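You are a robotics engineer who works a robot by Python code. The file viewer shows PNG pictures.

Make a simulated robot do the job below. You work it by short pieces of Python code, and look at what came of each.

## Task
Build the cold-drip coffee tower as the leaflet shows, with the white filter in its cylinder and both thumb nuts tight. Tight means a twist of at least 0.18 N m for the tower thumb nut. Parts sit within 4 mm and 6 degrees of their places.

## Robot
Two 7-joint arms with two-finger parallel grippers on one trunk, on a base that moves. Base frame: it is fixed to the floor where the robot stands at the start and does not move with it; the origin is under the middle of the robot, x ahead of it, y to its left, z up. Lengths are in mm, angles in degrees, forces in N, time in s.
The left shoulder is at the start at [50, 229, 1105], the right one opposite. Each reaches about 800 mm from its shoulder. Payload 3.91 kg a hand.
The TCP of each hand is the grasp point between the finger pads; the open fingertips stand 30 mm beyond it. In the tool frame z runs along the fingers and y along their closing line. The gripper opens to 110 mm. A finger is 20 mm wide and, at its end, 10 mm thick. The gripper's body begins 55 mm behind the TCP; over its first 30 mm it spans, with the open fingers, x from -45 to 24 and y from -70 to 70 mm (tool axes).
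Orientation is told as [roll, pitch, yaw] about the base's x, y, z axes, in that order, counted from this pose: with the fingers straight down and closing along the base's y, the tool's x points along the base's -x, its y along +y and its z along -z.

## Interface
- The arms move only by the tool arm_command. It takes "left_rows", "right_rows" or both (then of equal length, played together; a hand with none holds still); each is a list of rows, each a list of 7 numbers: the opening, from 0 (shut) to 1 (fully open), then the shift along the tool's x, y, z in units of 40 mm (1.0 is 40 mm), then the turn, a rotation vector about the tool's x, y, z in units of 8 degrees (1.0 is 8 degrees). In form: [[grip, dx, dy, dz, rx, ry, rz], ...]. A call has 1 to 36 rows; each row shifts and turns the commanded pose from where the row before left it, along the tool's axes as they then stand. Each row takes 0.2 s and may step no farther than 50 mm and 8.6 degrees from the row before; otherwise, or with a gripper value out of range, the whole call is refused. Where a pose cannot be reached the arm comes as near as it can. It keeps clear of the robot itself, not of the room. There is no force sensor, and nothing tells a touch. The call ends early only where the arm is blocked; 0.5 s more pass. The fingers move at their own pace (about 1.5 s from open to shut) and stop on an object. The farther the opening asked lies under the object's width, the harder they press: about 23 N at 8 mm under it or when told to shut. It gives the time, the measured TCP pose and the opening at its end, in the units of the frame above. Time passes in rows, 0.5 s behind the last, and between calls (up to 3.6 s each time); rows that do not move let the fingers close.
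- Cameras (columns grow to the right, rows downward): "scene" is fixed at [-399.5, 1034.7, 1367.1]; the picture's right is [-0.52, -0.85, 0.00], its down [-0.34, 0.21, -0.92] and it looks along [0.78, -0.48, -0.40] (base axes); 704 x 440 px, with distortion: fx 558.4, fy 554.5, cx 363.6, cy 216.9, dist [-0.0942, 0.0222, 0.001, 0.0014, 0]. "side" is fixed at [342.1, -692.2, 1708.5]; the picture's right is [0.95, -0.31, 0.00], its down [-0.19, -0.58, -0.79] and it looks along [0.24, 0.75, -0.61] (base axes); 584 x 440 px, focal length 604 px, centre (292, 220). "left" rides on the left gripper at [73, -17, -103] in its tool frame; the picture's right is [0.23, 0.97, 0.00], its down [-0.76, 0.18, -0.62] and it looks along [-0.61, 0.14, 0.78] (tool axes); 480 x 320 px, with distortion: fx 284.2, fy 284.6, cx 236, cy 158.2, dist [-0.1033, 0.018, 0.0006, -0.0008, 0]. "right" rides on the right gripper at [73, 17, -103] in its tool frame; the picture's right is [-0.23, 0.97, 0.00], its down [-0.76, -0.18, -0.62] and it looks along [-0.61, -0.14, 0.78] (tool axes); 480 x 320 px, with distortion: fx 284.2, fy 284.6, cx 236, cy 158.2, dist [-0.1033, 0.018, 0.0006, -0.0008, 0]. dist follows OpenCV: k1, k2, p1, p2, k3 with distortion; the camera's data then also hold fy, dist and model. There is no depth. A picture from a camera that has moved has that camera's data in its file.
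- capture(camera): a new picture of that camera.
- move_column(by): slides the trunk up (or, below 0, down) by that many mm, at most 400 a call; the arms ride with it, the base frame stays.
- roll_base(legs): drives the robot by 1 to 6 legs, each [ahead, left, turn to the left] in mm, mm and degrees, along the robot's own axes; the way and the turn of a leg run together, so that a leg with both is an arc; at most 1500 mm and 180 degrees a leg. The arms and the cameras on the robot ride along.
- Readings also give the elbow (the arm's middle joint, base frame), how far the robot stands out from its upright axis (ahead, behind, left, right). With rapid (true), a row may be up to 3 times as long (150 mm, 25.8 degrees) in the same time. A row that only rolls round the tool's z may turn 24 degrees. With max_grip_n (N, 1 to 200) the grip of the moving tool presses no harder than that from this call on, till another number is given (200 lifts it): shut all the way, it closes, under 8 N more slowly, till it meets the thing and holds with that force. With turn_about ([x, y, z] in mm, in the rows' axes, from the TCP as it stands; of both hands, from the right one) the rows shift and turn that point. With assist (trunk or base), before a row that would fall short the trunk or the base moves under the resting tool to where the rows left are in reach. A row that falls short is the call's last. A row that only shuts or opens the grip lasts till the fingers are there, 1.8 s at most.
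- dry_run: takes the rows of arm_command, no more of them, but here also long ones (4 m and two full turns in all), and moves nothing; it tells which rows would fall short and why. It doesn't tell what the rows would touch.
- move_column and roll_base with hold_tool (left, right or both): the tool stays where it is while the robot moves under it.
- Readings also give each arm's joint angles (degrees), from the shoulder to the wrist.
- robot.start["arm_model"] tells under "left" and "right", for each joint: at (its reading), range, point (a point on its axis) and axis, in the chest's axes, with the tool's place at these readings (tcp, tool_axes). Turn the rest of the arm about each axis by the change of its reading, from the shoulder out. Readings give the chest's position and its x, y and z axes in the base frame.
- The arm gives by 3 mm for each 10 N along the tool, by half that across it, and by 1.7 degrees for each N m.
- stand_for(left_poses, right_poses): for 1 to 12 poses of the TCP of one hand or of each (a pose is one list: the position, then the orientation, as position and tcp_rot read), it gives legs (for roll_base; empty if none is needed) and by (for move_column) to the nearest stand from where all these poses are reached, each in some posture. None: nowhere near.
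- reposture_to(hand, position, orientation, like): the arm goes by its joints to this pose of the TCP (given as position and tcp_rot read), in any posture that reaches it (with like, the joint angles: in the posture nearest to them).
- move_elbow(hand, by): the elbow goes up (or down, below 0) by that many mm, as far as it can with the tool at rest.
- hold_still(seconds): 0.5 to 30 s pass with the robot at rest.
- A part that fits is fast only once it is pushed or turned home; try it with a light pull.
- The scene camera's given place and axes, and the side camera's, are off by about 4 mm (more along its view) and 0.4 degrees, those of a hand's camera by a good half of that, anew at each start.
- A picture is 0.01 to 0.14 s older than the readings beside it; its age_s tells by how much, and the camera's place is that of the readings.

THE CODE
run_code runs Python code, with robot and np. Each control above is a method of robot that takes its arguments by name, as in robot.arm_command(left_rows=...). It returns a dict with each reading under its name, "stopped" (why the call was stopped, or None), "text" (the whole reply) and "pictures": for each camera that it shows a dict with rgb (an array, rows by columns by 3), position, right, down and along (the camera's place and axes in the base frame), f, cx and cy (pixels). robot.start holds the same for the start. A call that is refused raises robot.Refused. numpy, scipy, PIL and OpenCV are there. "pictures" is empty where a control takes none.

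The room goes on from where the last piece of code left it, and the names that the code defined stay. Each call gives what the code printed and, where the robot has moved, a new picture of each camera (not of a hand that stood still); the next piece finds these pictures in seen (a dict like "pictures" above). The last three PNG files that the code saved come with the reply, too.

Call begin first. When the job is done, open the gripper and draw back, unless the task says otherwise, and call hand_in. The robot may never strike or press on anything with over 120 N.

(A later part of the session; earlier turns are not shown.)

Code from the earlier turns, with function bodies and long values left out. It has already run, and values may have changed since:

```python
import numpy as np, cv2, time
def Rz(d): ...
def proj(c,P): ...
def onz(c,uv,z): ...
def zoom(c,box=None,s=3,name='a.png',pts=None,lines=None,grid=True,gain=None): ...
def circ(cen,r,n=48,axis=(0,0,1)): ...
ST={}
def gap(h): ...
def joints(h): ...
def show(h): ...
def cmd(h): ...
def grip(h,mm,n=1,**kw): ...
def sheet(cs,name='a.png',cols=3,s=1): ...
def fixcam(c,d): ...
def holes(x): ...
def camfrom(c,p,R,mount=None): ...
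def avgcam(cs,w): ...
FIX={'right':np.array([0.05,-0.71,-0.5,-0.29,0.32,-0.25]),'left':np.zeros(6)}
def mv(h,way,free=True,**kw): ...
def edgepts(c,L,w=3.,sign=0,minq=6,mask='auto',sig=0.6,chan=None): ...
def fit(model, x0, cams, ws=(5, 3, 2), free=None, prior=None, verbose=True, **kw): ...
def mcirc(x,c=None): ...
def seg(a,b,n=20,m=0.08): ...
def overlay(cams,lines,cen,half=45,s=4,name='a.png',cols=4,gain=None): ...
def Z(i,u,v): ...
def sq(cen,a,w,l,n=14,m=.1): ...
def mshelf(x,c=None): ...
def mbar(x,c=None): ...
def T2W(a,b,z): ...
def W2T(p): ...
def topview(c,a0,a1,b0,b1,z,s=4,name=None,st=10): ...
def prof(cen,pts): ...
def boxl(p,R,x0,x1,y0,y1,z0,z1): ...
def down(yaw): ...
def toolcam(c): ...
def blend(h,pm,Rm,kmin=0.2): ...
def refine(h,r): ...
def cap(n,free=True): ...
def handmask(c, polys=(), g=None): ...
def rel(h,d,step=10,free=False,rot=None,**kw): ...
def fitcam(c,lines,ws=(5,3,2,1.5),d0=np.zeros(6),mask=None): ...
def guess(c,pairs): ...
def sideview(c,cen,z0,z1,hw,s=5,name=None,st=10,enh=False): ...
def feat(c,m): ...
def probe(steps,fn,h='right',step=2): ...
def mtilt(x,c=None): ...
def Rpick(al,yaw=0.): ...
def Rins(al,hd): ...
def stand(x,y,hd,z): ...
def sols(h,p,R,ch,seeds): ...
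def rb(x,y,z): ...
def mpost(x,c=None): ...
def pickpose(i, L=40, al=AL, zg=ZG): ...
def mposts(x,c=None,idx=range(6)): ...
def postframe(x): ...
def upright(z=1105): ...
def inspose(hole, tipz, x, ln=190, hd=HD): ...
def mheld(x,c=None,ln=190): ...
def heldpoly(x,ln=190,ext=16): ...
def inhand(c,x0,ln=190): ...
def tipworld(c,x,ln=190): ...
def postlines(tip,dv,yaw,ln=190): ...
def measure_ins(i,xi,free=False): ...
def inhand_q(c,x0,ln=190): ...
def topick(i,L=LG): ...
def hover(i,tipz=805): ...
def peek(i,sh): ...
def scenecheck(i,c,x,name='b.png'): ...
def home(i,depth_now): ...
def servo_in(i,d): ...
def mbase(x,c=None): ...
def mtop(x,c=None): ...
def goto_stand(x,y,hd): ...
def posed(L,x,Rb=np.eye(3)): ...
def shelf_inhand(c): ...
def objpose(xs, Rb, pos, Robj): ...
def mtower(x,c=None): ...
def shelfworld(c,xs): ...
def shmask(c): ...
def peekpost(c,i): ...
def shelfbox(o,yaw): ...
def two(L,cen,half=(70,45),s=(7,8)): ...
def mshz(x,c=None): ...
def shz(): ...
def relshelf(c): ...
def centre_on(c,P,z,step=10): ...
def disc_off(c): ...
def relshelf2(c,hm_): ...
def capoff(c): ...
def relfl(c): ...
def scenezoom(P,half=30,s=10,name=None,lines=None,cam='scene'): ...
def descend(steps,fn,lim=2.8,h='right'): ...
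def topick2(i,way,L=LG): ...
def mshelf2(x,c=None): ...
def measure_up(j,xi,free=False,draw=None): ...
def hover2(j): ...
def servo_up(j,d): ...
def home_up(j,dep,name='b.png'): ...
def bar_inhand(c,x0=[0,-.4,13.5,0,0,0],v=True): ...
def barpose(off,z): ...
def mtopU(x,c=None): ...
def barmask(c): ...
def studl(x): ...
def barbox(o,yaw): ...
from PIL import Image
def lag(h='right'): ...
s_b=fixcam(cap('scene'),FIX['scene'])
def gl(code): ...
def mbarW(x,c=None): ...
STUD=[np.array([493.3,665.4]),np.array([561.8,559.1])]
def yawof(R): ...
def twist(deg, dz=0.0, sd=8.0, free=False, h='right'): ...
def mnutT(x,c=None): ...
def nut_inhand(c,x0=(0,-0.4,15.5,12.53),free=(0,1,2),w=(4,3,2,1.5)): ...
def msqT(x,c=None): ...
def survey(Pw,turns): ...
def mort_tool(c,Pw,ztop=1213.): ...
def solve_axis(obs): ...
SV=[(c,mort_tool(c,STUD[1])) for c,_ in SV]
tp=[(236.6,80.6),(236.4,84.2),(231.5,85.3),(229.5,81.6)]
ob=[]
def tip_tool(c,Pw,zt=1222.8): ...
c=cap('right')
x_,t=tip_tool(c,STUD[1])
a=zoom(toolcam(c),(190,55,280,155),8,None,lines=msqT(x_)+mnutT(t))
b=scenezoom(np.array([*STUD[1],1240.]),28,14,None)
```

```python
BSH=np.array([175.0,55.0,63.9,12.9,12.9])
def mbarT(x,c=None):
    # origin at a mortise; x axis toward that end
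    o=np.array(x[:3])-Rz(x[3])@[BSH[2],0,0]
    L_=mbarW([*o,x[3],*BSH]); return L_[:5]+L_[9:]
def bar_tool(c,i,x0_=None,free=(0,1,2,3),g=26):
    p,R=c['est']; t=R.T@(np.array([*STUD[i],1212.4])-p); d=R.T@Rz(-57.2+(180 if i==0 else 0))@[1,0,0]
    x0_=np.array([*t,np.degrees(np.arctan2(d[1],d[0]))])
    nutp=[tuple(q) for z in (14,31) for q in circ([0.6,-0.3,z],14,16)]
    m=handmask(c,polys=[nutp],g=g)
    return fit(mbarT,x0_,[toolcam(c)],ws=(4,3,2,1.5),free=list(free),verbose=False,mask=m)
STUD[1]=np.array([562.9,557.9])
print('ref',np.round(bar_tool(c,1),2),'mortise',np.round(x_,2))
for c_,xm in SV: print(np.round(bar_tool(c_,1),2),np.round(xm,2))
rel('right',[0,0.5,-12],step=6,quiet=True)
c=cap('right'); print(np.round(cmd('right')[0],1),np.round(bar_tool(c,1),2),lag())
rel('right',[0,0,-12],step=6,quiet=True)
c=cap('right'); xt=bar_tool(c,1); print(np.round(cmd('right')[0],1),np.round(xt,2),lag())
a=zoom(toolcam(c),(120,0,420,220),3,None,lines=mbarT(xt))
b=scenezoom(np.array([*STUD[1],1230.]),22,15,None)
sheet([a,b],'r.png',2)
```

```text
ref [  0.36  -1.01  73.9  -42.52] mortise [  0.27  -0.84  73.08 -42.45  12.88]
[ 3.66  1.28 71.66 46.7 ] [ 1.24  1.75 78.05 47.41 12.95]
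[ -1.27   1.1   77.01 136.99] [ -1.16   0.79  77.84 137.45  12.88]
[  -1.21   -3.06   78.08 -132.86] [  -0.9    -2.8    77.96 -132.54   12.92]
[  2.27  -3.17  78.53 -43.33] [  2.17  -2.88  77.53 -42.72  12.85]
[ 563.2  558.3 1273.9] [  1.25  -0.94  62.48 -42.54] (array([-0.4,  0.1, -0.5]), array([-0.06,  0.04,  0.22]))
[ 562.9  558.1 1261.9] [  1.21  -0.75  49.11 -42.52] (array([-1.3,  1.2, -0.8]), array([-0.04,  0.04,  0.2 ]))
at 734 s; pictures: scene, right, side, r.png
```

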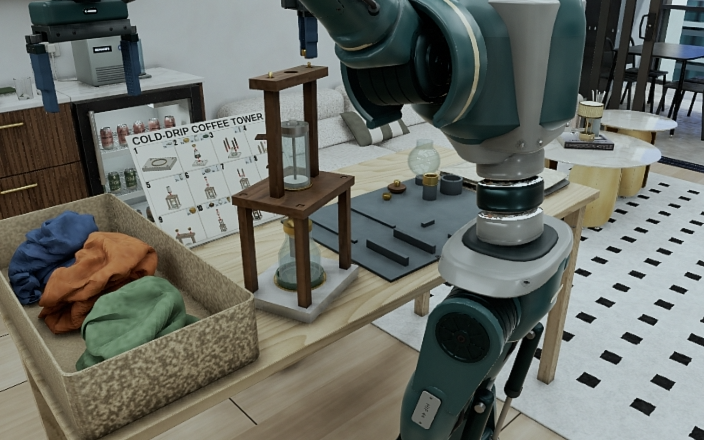

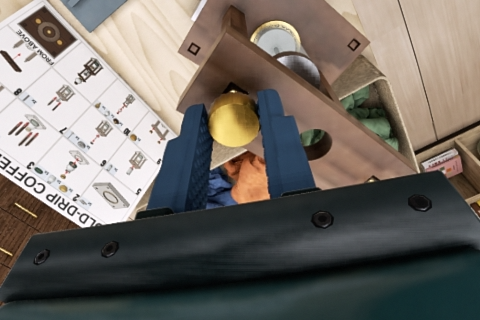

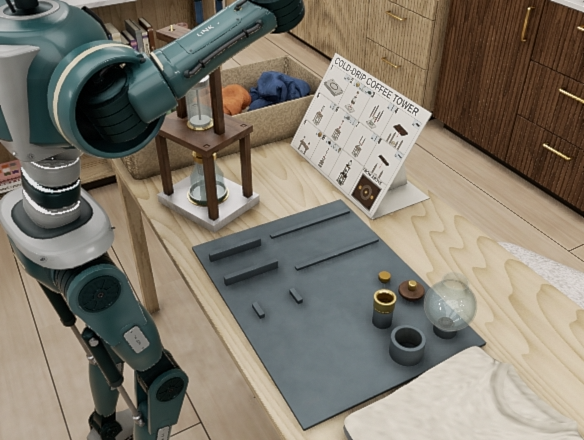

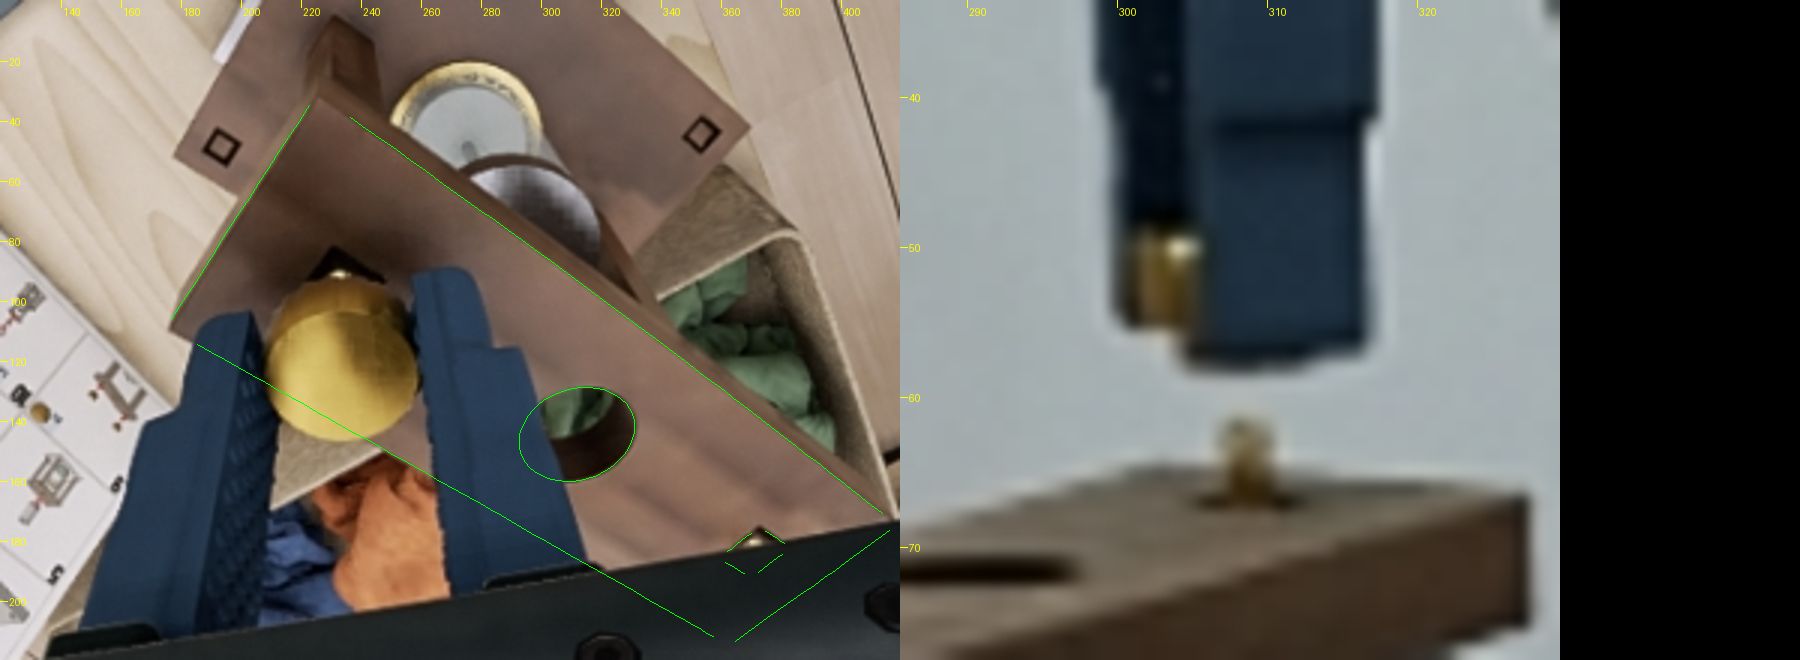

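```python
def st(i,tag=''):
    c=cap('right',free=False); xt=bar_tool(c,i); xn_=nut_inhand(c,free=(0,1,3)); l=lag()
    print(tag,'cmdz %.1f'%cmd('right')[0][2],'yaw %.0f'%yawof(cmd('right')[1]),'bar',np.round(xt[:3],1),'nut',np.round(xn_[[0,1,3]],2),'lag',l[0],l[1],'gap',gap('right'))
    return c,xt,l
for k in range(8):
    rel('right',[0,0,-1.6],step=4,quiet=True)
    c,xt,l=st(1)
    if (xt[2]-(cmd('right')[0][2]-1212.6))>1.5 and l[0][2]>0.8: break
a=zoom(toolcam(c),(120,0,420,220),3,None,lines=mbarT(xt))
b=scenezoom(np.array([*STUD[1],1230.]),22,15,None)
sheet([a,b],'r.png',2)
```

```text
cmdz 1260.3 yaw 80 bar [ 1.4 -0.6 48.1] nut [ 0.85 -0.29 12.5 ] lag [-1.1 -0.4 -0.8] [-0.04  0.04  0.2 ] gap 26.5
 cmdz 1258.7 yaw 80 bar [ 1.8  0.6 46.7] nut [ 0.85 -0.29 12.5 ] lag [ 2.4  1.  -0.4] [-0.04  0.04  0.2 ] gap 26.5
 cmdz 1257.1 yaw 80 bar [ 1.7 -0.1 44.9] nut [ 0.86 -0.29 12.5 ] lag [0.3 0.8 0.3] [-0.04  0.04  0.2 ] gap 26.5
 cmdz 1255.5 yaw 80 bar [ 1.9  0.3 43.4] nut [ 0.85 -0.28 12.5 ] lag [1.4 1.4 0.1] [-0.04  0.04  0.2 ] gap 26.5
 cmdz 1253.9 yaw 80 bar [ 1.1 -0.1 42.1] nut [ 0.86 -0.28 12.5 ] lag [ 0.8 -0.5  1.3] [-0.04  0.04  0.2 ] gap 26.5
 cmdz 1252.3 yaw 80 bar [ 1.7  0.2 39.6] nut [ 0.86 -0.26 12.5 ] lag [ 1.3  1.5 -0.4] [0.06 0.02 0.2 ] gap 26.5
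 cmdz 1250.7 yaw 80 bar [ 1.1 -0.  38.3] nut [ 0.85 -0.28 12.5 ] lag [ 1.   0.8 -0.1] [-0.04  0.04  0.2 ] gap 26.5
 cmdz 1249.1 yaw 80 bar [ 1.2 -0.1 36.5] nut [ 0.82 -0.29 12.51] lag [ 0.   0.4 -0.6] [-0.07 -0.16  0.1 ] gap 26.5
at 739 s; pictures: scene, right, side, r.png
```

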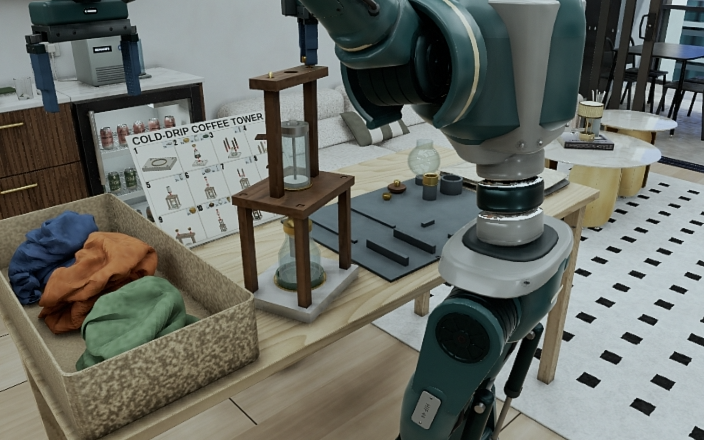

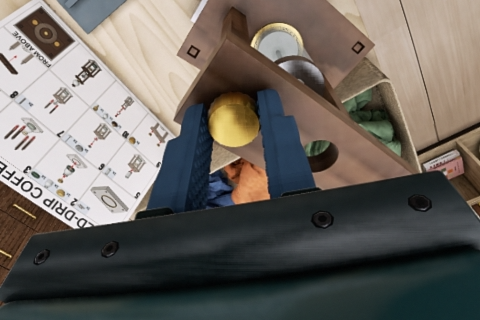

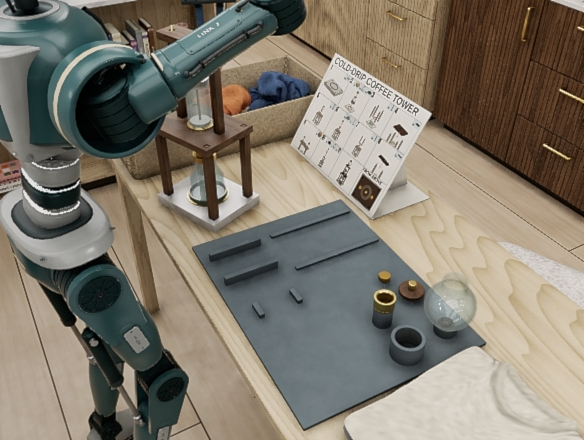

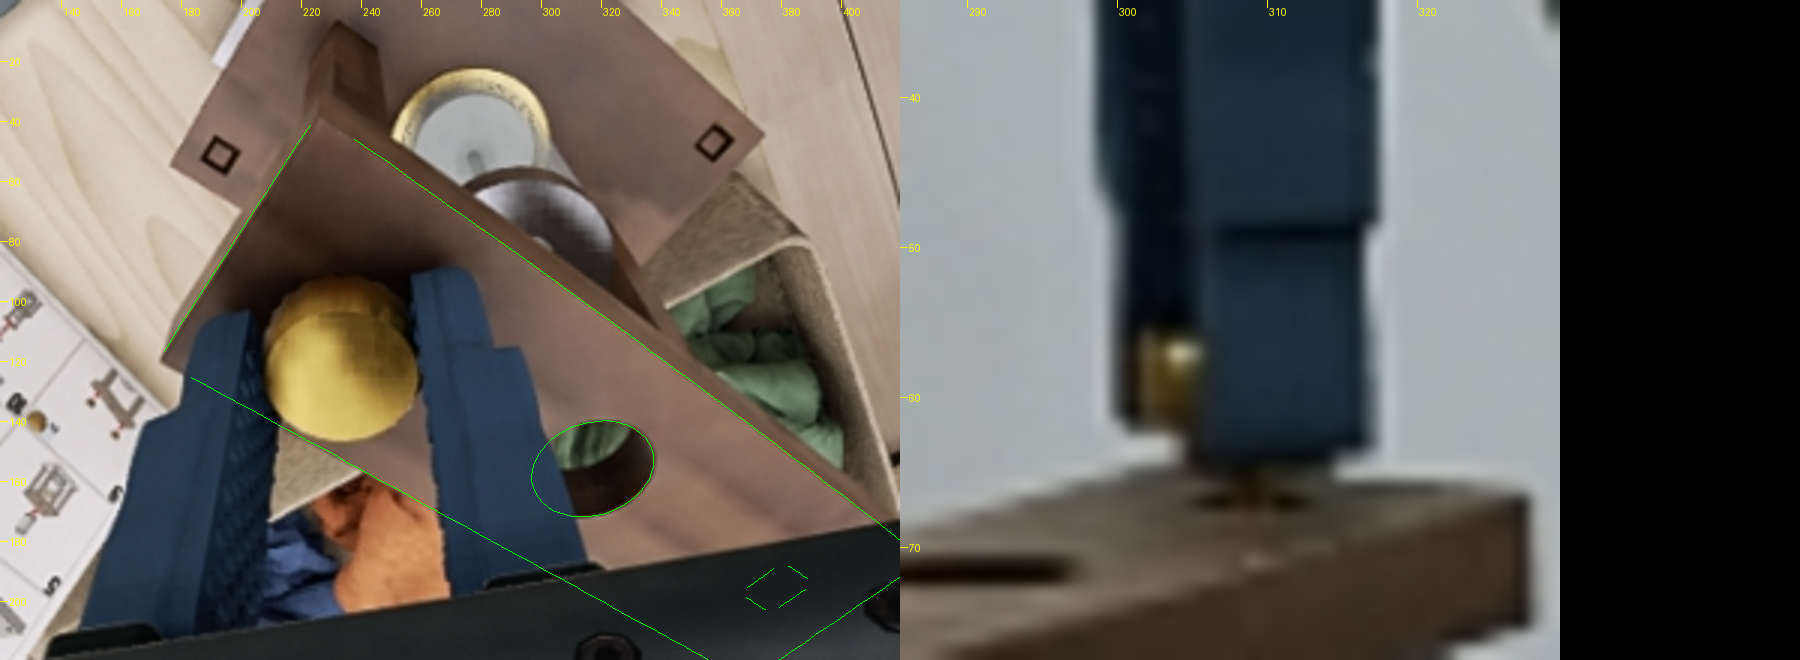

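```python
for k in range(5):
    rel('right',[0,0,-1.0],step=4,quiet=True)
    c,xt,l=st(1)
    if (xt[2]-(cmd('right')[0][2]-1212.6))>1.6: break
a=zoom(toolcam(c),(120,0,420,220),3,None,lines=mbarT(xt))
b=scenezoom(np.array([*STUD[1],1225.]),22,15,None)
sheet([a,b],'r.png',2)
```

```text
cmdz 1248.1 yaw 80 bar [ 1.3 -0.2 36.3] nut [ 0.83 -0.28 12.51] lag [0.  0.5 0.4] [-0.07 -0.16  0.1 ] gap 26.5
 cmdz 1247.1 yaw 80 bar [ 1.3 -0.2 36.3] nut [ 0.84 -0.28 12.52] lag [-0.1  0.5  1.4] [-0.07 -0.16  0.1 ] gap 26.5
at 740 s; pictures: scene, side, r.png
```

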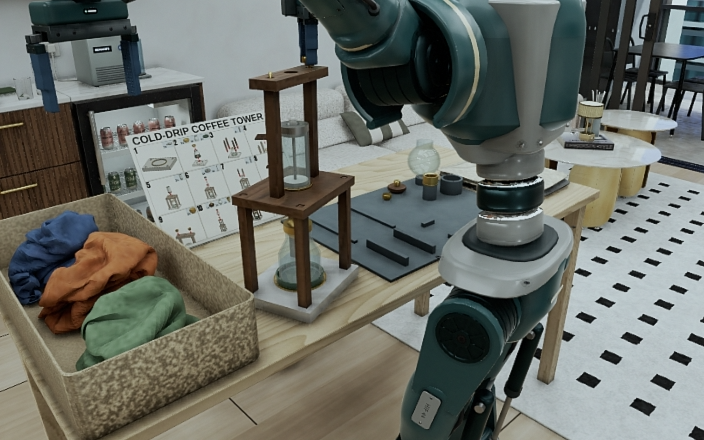

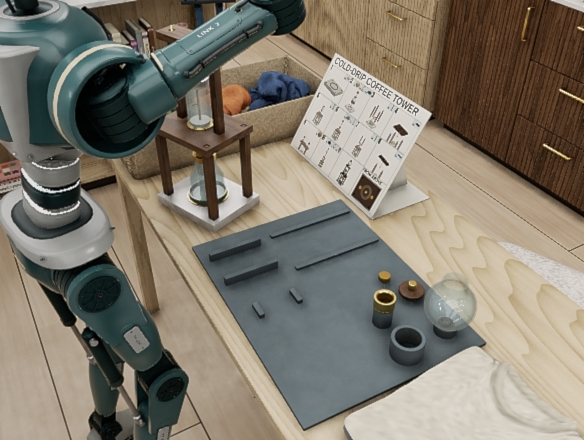

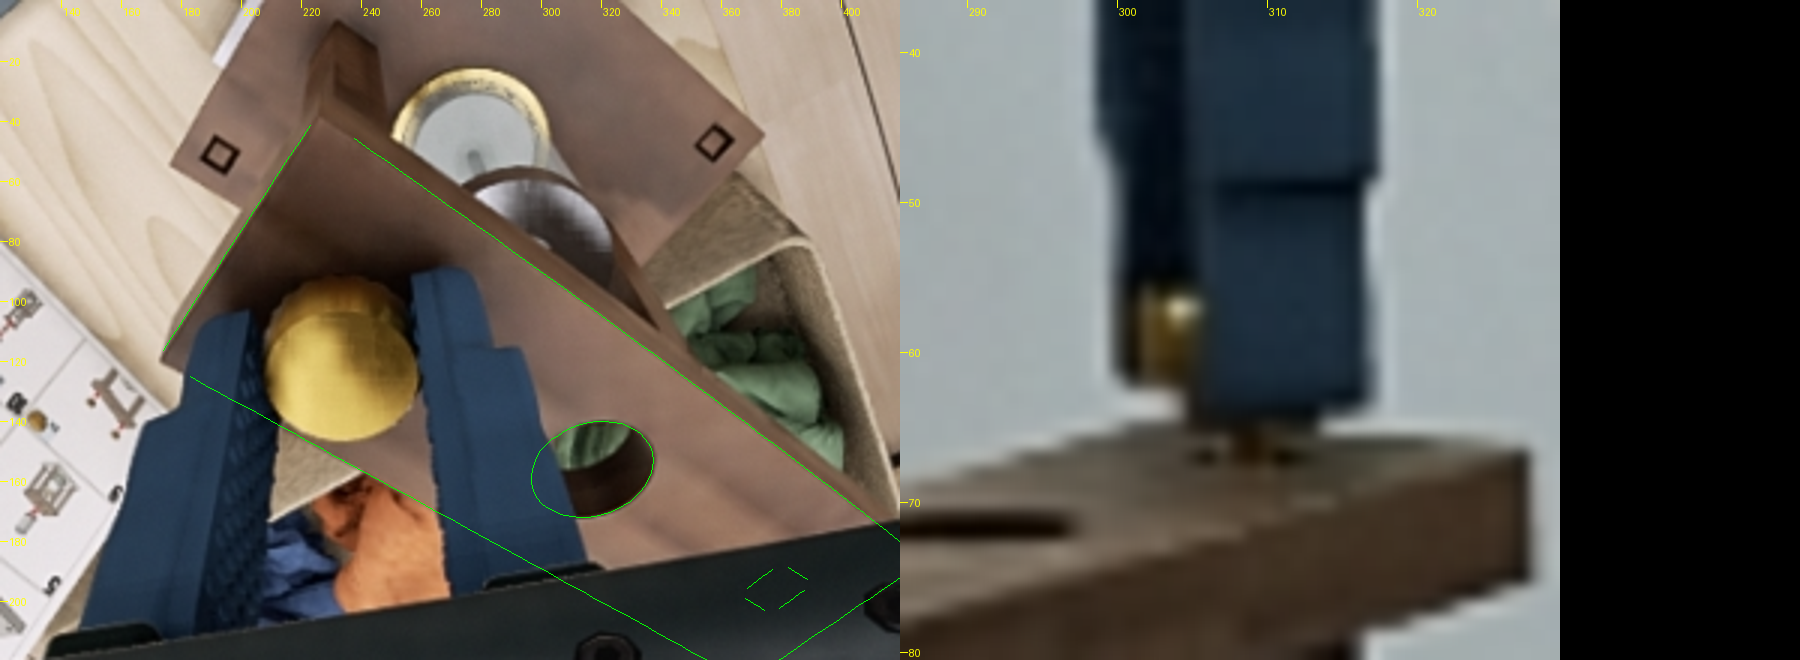

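```python
for k in range(4):
    twist(-40,dz=-0.2)
    c,xt,l=st(1,k)
    if abs(l[1][2])>0.7: break
show('right')
a=zoom(toolcam(c),(120,0,420,220),3,None,lines=mbarT(xt))
b=scenezoom(np.array([*STUD[1],1225.]),22,15,None)
sheet([a,b],'r.png',2)
```

```text
0 cmdz 1246.9 yaw 40 bar [ 1.2 -0.6 36.7] nut [ 0.79 -0.31 12.5 ] lag [0.1 0.2 1.4] [ 0.19 -0.18 -0.1 ] gap 26.5
1 cmdz 1246.7 yaw 0 bar [ 0.9 -0.9 35.8] nut [ 0.77 -0.23 12.52] lag [-0.3  0.6  1.5] [-0.17 -0.16 -0.2 ] gap 26.5
2 cmdz 1246.5 yaw -40 bar [ 0.3 -1.  35.1] nut [ 0.73 -0.14 12.41] lag [-0.5 -0.1  2.1] [-0.28 -0.23 -0.1 ] gap 26.5
3 cmdz 1246.3 yaw -80 bar [ 0.6  0.3 34. ] nut [ 0.78 -0.28 12.54] lag [-0.2 -0.3  2.1] [ 0.07 -0.12  0.  ] gap 26.5
right pos [562.7, 557.8, 1248.4] rot [0.5, 0.0, -79.7] gap 26.5 q [129.4, 12.5, -105.5, 93.8, -52.4, 83.4, -3.3] elb [580.6, 262.0, 1462.0] t 749.0
at 749 s; pictures: scene, right, side, r.png
```

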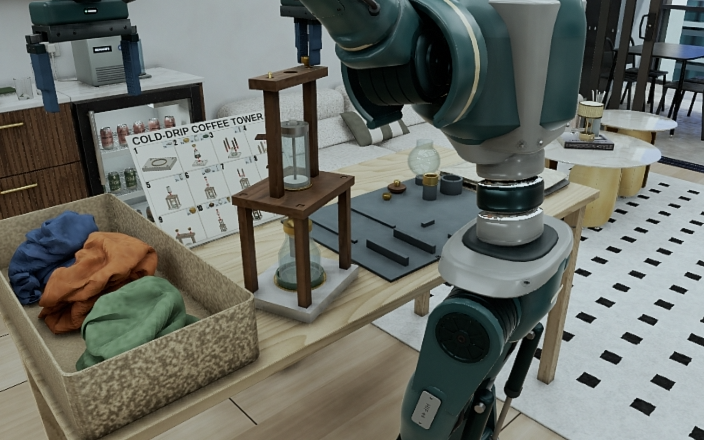

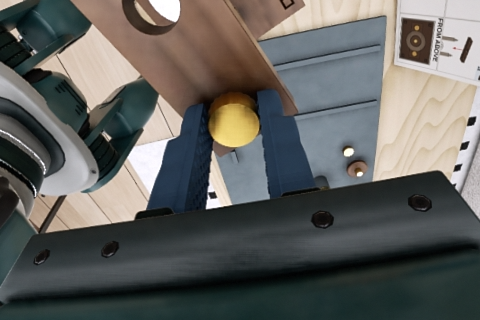

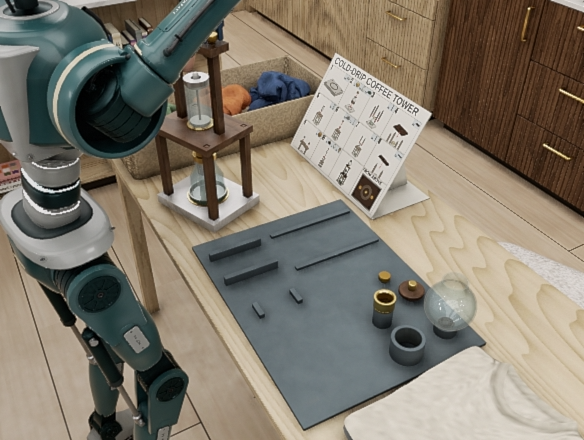

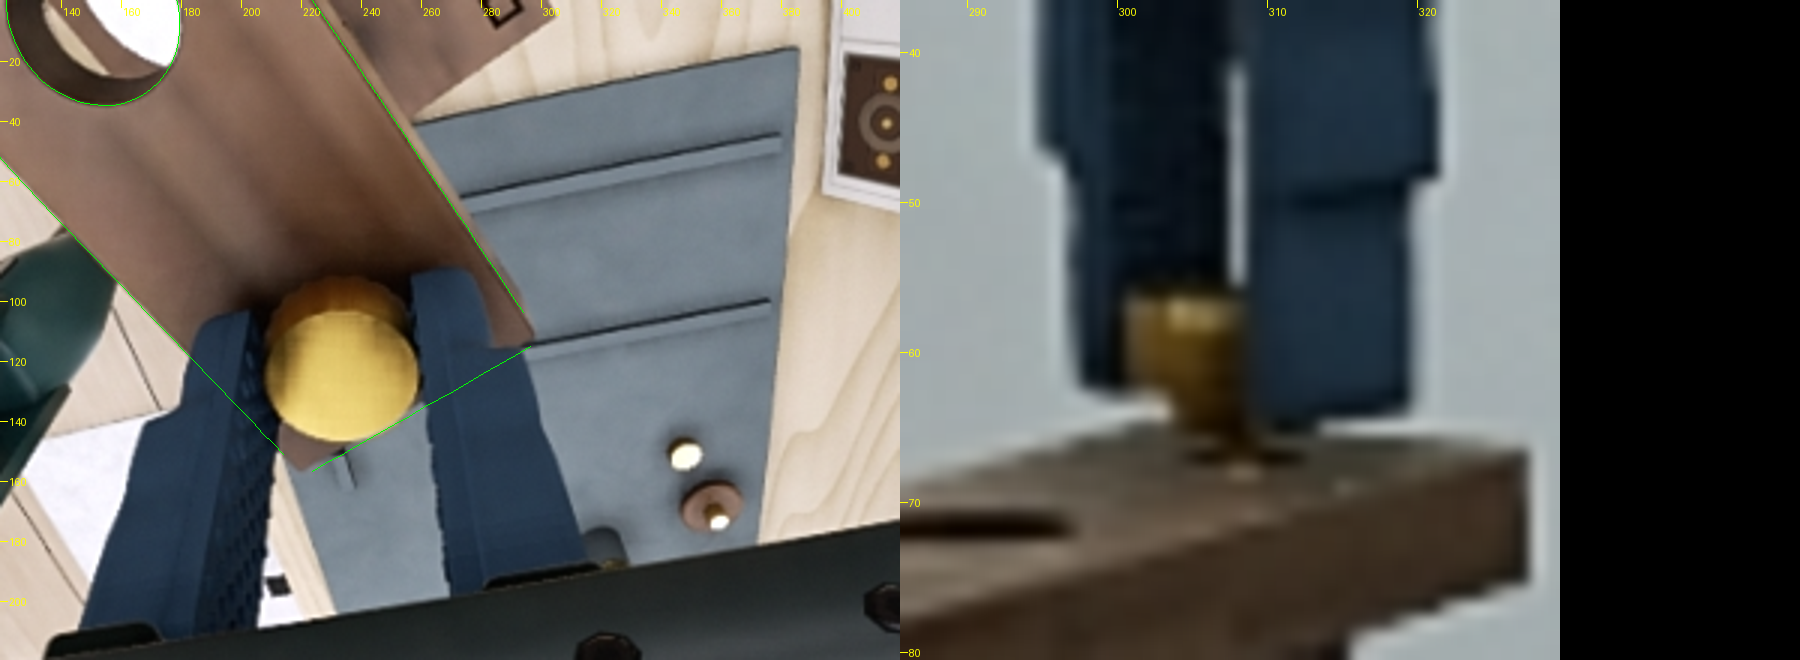

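```python
def scn(i,name=None,z=1225.):
    return scenezoom(np.array([*STUD[i],z]),22,15,name)
ims=[]
for k in range(4):
    twist(-39,dz=-0.05)
    c,xt,l=st(1,k)
    if abs(l[1][2])>0.7: break
show('right')
ims.append(scn(1))
rel('right',[0,0,3.6],step=2,quiet=True); st(1,'up')
ims.append(scn(1))
sheet(ims,'r.png',2)
```

```text
0 cmdz 1246.3 yaw -119 bar [ 0.9  0.3 34.5] nut [ 0.75 -0.32 12.57] lag [-0.1 -0.5  2. ] [ 0.07  0.04 -0.1 ] gap 26.5
1 cmdz 1246.2 yaw -158 bar [ 1.4  0.4 33.9] nut [ 0.77 -0.29 12.57] lag [1.3 0.4 1.5] [-0.07 -0.18 -0.1 ] gap 26.5
2 cmdz 1246.2 yaw 163 bar [ 1.7 -0.8 33.8] nut [ 0.71 -0.25 12.53] lag [0.8 0.3 1.4] [-0.19 -0.2   0.2 ] gap 26.5
3 cmdz 1246.1 yaw 124 bar [ 0.9 -0.7 35.3] nut [ 0.73 -0.22 12.49] lag [0.9 0.2 1.3] [-0.28 -0.03  0.  ] gap 26.5
right pos [563.8, 558.3, 1247.4] rot [0.5, 0.2, 124.3] gap 26.5 q [146.5, 3.7, -127.0, 93.1, -29.9, 70.9, 136.9] elb [512.7, 274.7, 1521.9] t 758.6
up cmdz 1249.7 yaw 124 bar [ 0.2 -1.1 36.6] nut [ 0.73 -0.23 12.5 ] lag [0.6 0.1 0.4] [-0.33  0.05  0.1 ] gap 26.5
at 759 s; pictures: scene, right, side, r.png
```

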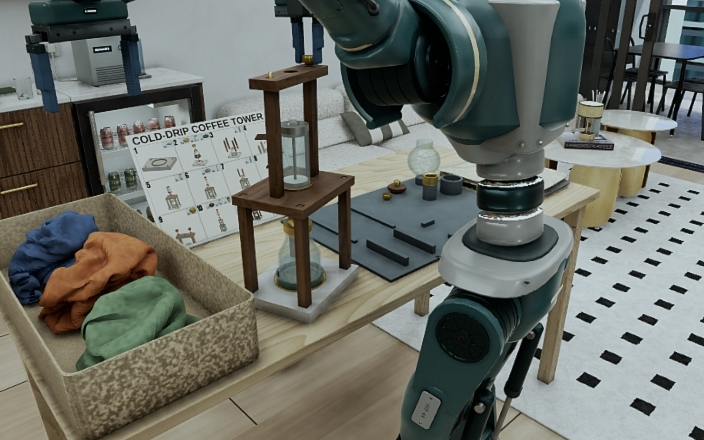

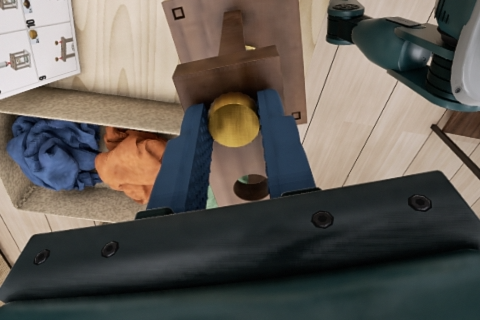

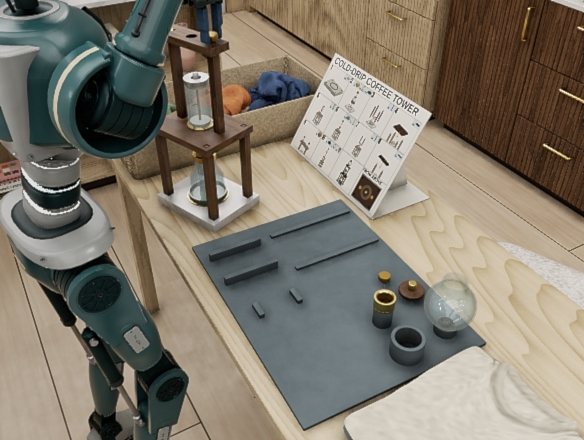

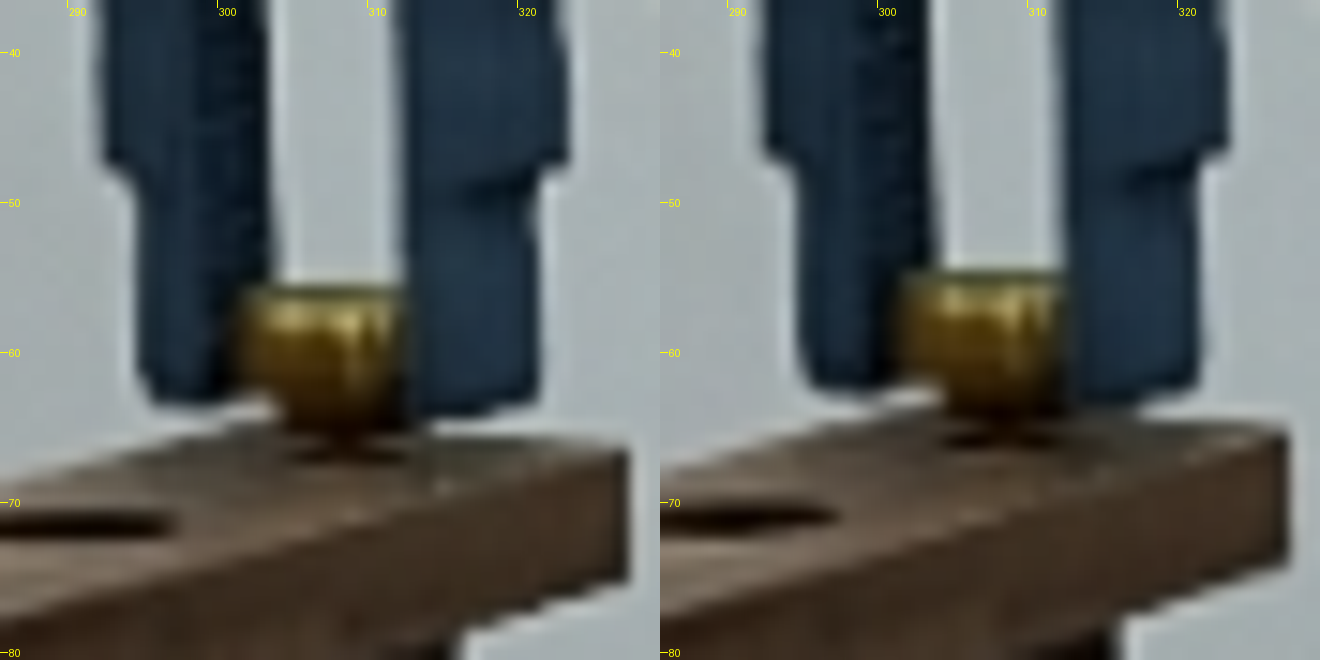

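```python
rel('right',[0,0,-3.6],step=2,quiet=True); st(1,'down')
rel('right',[0,0,-1.5],step=2,quiet=True); st(1,'press')
s_c=fixcam(cap('scene'),FIX['scene'])
rel('right',[0,0,2.8],step=2,quiet=True); st(1,'neutral')
sheet([zoom(s_b,(240,45,335,100),12,None),zoom(s_c,(240,45,335,100),12,None)],'s.png',1)
print(robot.start.keys())
```

```text
down cmdz 1246.1 yaw 124 bar [ 1.  -0.6 35.2] nut [ 0.73 -0.24 12.49] lag [ 0.9 -0.3  1.6] [-0.28 -0.03  0.1 ] gap 26.5
press cmdz 1244.6 yaw 124 bar [ 0.7 -0.7 35.4] nut [ 0.73 -0.24 12.49] lag [ 0.8 -0.2  3. ] [-0.28 -0.03  0.1 ] gap 26.5
neutral cmdz 1247.4 yaw 124 bar [ 1.  -0.6 35.2] nut [ 0.74 -0.21 12.5 ] lag [ 0.8 -0.2  0.3] [-0.33  0.05  0.1 ] gap 26.5
dict_keys(['stopped', 'text', 'time_s', 'left_position', 'left_tcp_rot', 'left_finger_gap', 'left_joint angles', 'left_elbow', 'right_position', 'right_tcp_rot', 'right_finger_gap', 'right_joint angles', 'right_elbow', 'trunk travel left (down, up)', 'robot x, y, heading', 'stands out', 'chest position', 'chest axes', 'pictures', 'arm_model'])
at 761 s; pictures: scene, side, s.png
```

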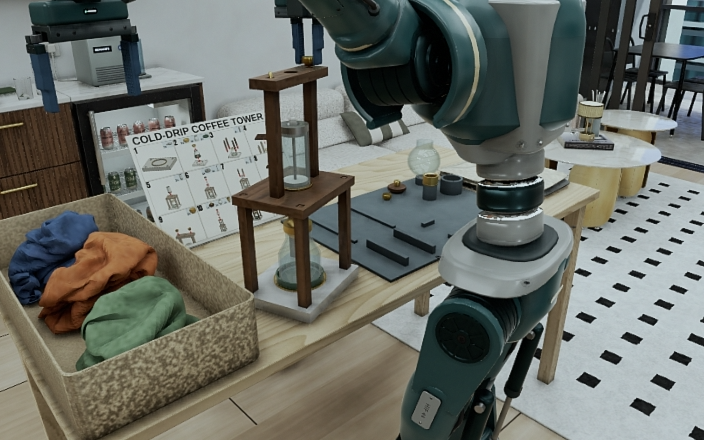

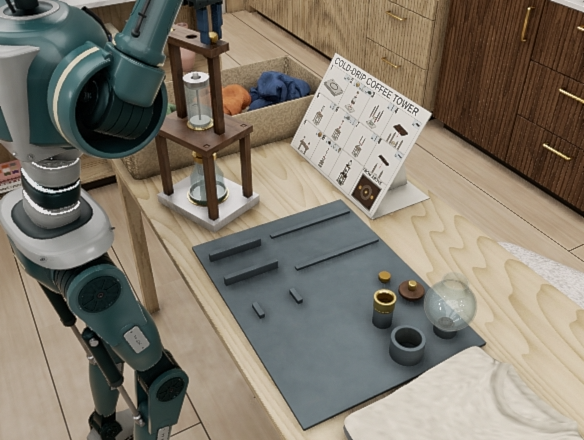

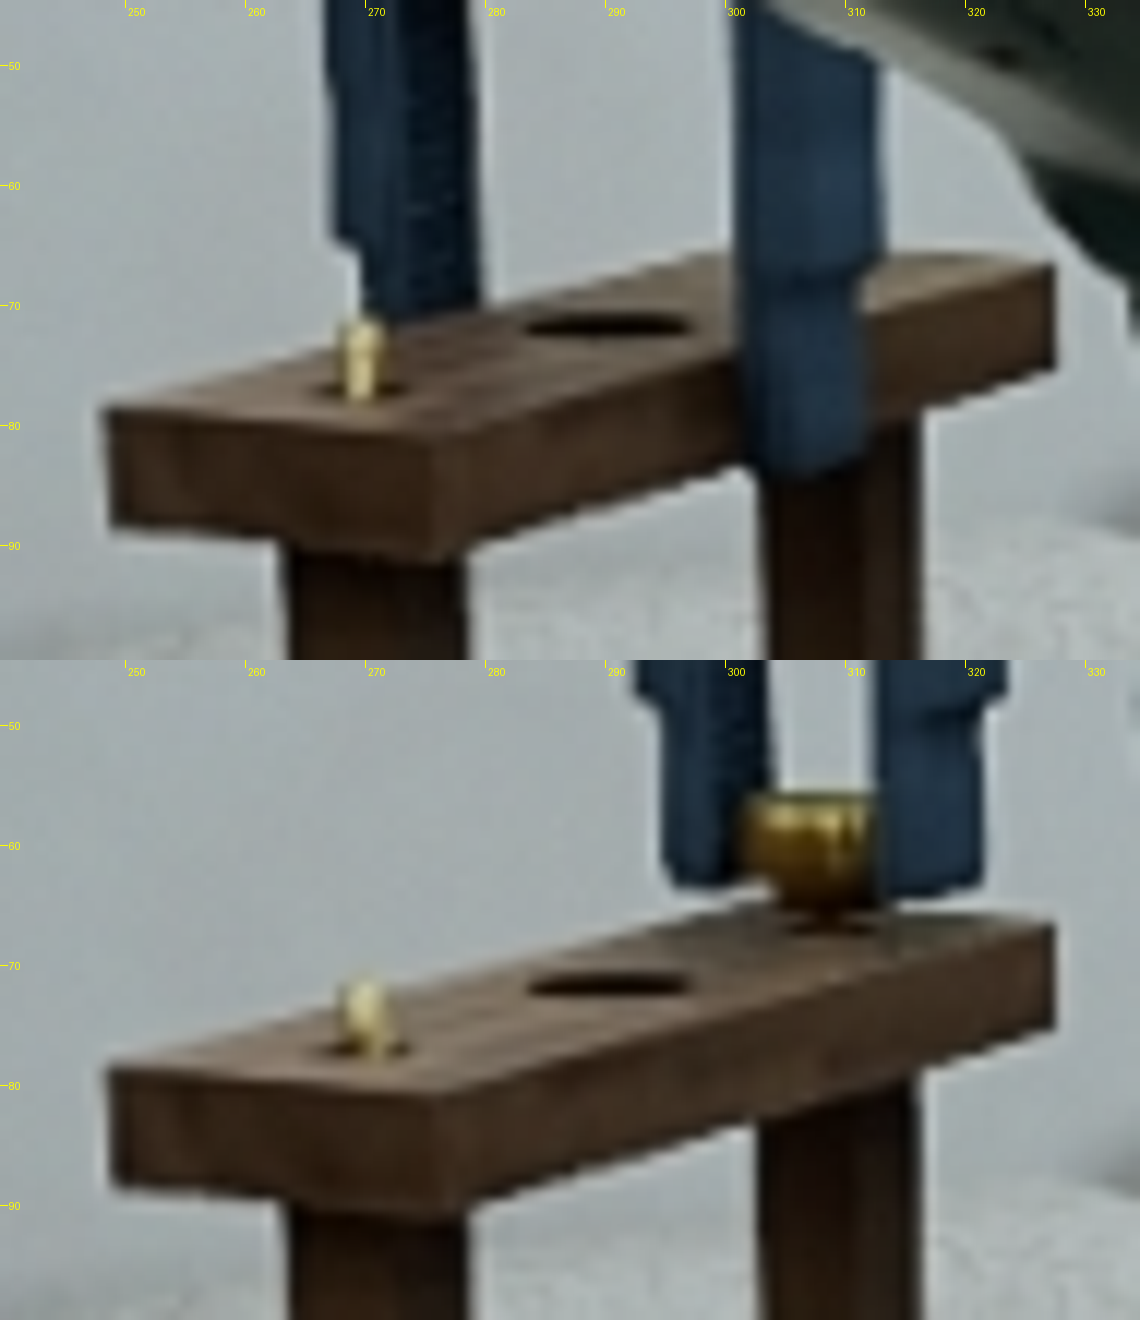

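```python
def stroke(i,back=310,N=10,push=0.8,pitch=1.1,chunk=62,lim=0.45):
    grip('right',40)
    twist(back,free=True)
    st(i,'open')
    grip('right',16,max_grip_n=N)
    rel('right',[0,0,-push],step=2,quiet=True)
    done=0
    while done<back-1:
        d=min(chunk,back-done); twist(-d,dz=-pitch*d/360); done+=d
        c,xt,l=st(i,done)
        if l[1][2]>lim: break
    print('j',joints('right'),ST['right_elbow'])
    return done
ims=[scn(1)]
d=stroke(1)
ims.append(scn(1)); sheet(ims,'r.png',2)
```

```text
right gap 40.4 pos [562.1, 559.6, 1249.1] 
open cmdz 1247.6 yaw 74 bar [ 1.3 -0.5 36. ] nut [ 1.   -0.34 12.52] lag [1.2 0.8 0.6] [ 0.07  0.09 -0.32] gap 40.4
right gap 26.8 pos [564.3, 559.2, 1248.3] 
62 cmdz 1246.6 yaw 12 bar [ 1.  -0.6 35.4] nut [ 1.11 -0.2  12.49] lag [ 1.2 -0.4  0.4] [-0.09 -0.06 -0.42] gap 26.8
124 cmdz 1246.4 yaw -50 bar [ 0.5 -0.5 34. ] nut [ 1.05 -0.21 12.34] lag [ 0.9 -0.4  0.4] [-0.17 -0.02 -0.32] gap 26.8
186 cmdz 1246.2 yaw -112 bar [ 1.2  0.4 33.9] nut [ 1.17 -0.26 12.53] lag [0.4 0.5 1.6] [-0.04  0.01 -0.02] gap 26.8
248 cmdz 1246.0 yaw -174 bar [ 0.9 -0.4 34.4] nut [ 0.98 -0.27 12.55] lag [0.6 0.4 1.6] [ 0.03 -0.35 -0.22] gap 26.8
310 cmdz 1245.8 yaw 124 bar [ 0.9 -0.6 34.9] nut [ 0.99 -0.17 12.44] lag [0.7 0.1 1.6] [-0.16 -0.22  0.08] gap 26.8
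j [ 145.4    4.6 -125.5   93.   -31.7   71.8  138.1] [514.7, 274.2, 1516.3]
at 798 s; pictures: scene, side, r.png
```

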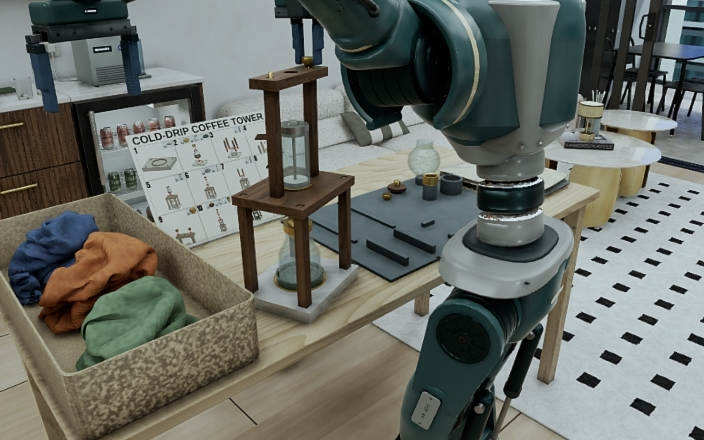

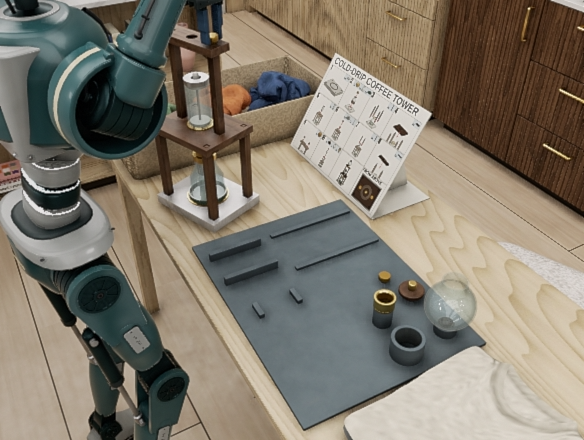

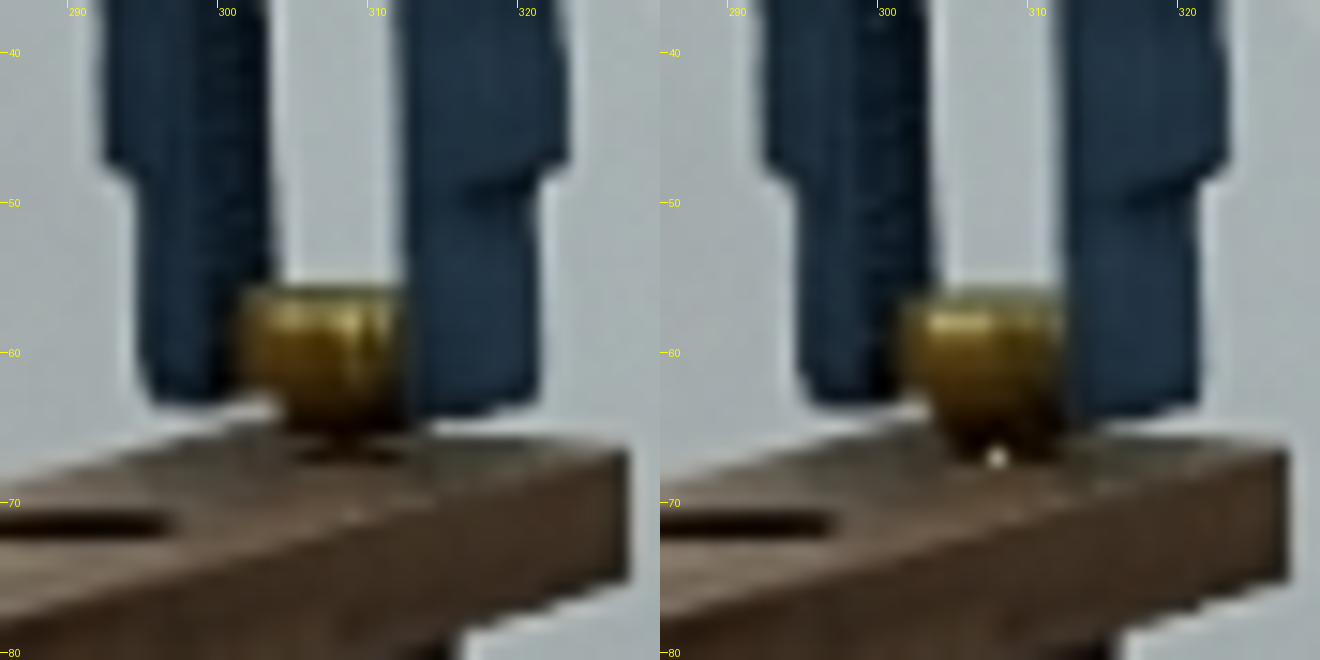

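```python
def stroke(i,back=310,N=10,push=0.8,pitch=1.0,chunk=31,lim=0.35,rise=0.8):
    grip('right',40)
    if rise: rel('right',[0,0,rise],step=2,quiet=True)
    twist(back,free=False)
    st(i,'open')
    grip('right',16,max_grip_n=N)
    if push: rel('right',[0,0,-push],step=2,quiet=True)
    done=0; hits=0; log=[]
    while done<back-1:
        d=min(chunk,back-done); twist(-d,dz=-pitch*d/360); done+=d
        l=lag(); log.append((done,l[1][2],l[0][2])); 
        hits=hits+1 if l[1][2]>lim else 0
        if hits>=2: break
    print('turned, twist lag, z lag:',[(int(a_),float(b_),float(c_)) for a_,b_,c_ in log])
    st(i,'end'); print('j',joints('right'),ST['right_elbow'])
    return done
ims=[scn(1)]
d=stroke(1,lim=0.15)
ims.append(scn(1)); sheet(ims,'r.png',2)
```

```text
right gap 40.7 pos [563.8, 558.4, 1247.4] 
open cmdz 1246.6 yaw 74 bar [ 1.4 -1.  35. ] nut [ 1.21 -0.95 12.47] lag [-0.6 -0.1  1.4] [-0.11 -0.17 -0.02] gap 40.7
right gap 26.4 pos [562.7, 558.1, 1248.0] 
turned, twist lag, z lag: [(31, -0.12, 2.1), (62, -0.32, 1.5), (93, 0.08, 1.1), (124, 0.08, 0.8), (155, 0.08, 0.9), (186, 0.08, 1.2), (217, 0.28, 1.2), (248, 0.18, 1.2)]
end cmdz 1245.2 yaw -174 bar [ 0.9 -0.4 33.7] nut [ 1.03 -0.2  12.47] lag [ 0.1 -0.3  1.2] [-0.21  0.02  0.18] gap 26.3
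j [ 135.3   10.  -113.1   93.1  -45.1   79.1   85.6] [559.1, 264.1, 1485.5]
at 834 s; pictures: scene, right, side, r.png
```

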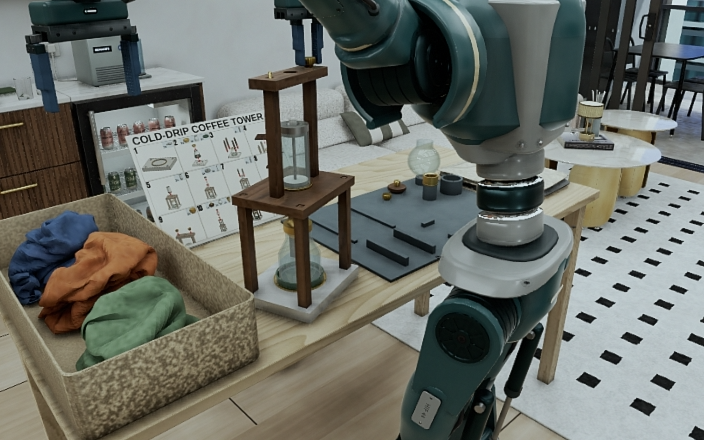

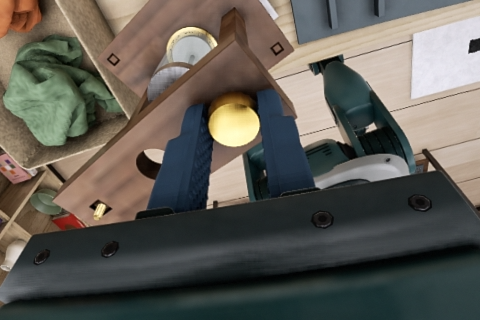

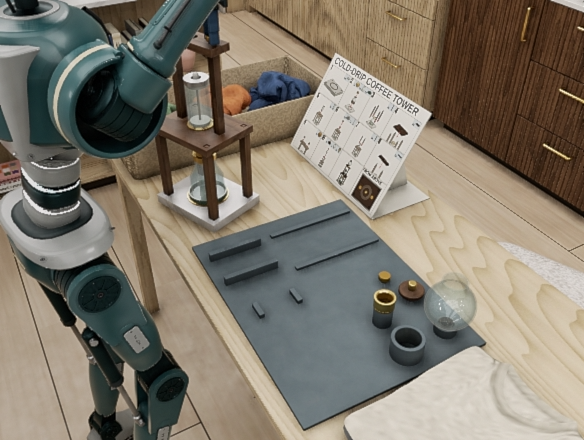

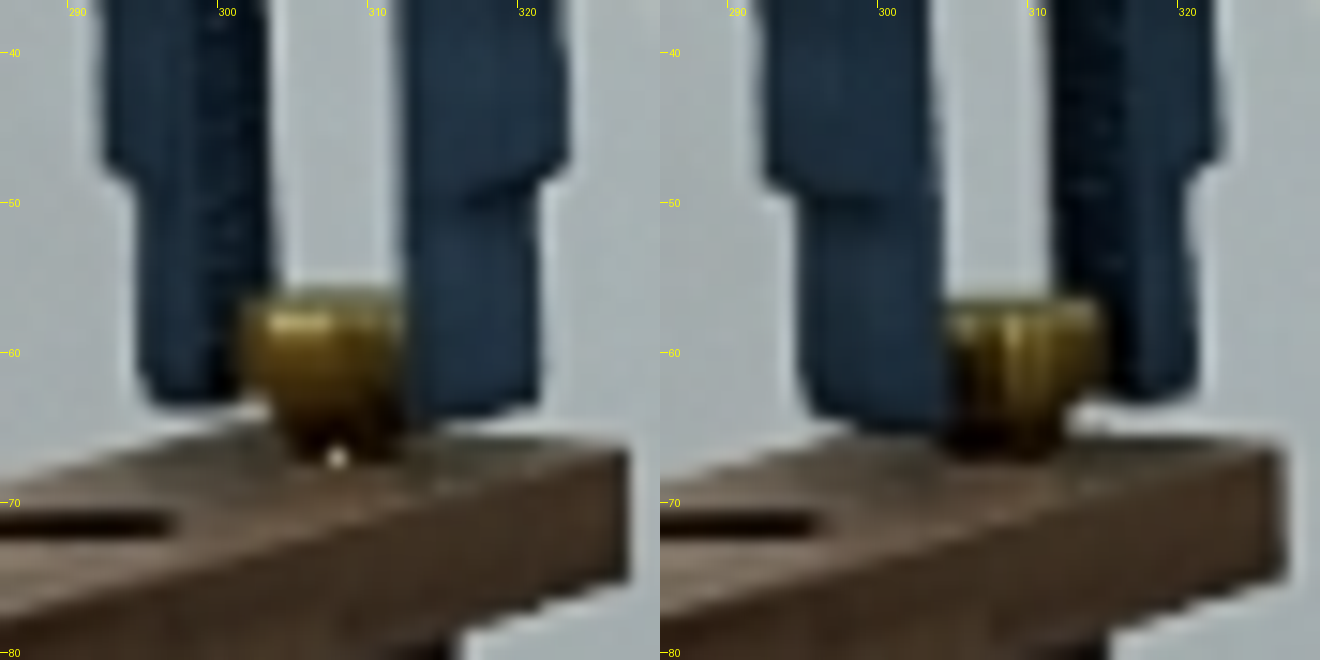

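```python
def ribs(c):
    # unwrap the camera-facing side of the knurled head
    ct=toolcam(c); xn_=nut_inhand(c,free=(0,1,3))
    A_=np.radians(np.arange(-60,60.1,0.25)); Zs=np.arange(11,34,0.125)
    P=np.array([[xn_[0]+13.1*np.cos(a),xn_[1]+13.1*np.sin(a),z] for z in Zs[::-1] for a in A_])
    uv=proj(ct,P).reshape(len(Zs),len(A_),2).astype(np.float32)
    im=cv2.remap(c['rgb'],uv[...,0],uv[...,1],cv2.INTER_CUBIC).astype(float)
    return Image.fromarray(np.clip(255*(im/255)**0.6,0,255).astype(np.uint8))
def sliptest(n=5,d=3.):
    cs=[cap('right',free=False)]
    for k in range(n):
        twist(-d); cs.append(cap('right',free=False)); print(k,lag(),gap('right'))
    return cs
cs=sliptest()
sheet([ribs(c) for c in cs],'r.png',1)
sheet([zoom(toolcam(c),(200,85,268,152),7,None,gain=1.3) for c in cs],'r2.png',3)
```

```text
0 (array([-0.5, -0.5,  1.3]), array([-0.19, -0.27, -0.02])) 26.3
1 (array([-1.3,  0.4,  1.4]), array([-0.3 , -0.26,  0.28])) 26.3
2 (array([-1. ,  0.5,  1.5]), array([-0.31, -0.04,  0.18])) 26.3
3 (array([-0.8,  0.5,  1.5]), array([-0.31, -0.03,  0.28])) 26.3
4 (array([0.3, 0.1, 1.1]), array([-0.41,  0.  ,  0.38])) 26.3
at 837 s; pictures: scene, right, side, r.png, r2.png
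```

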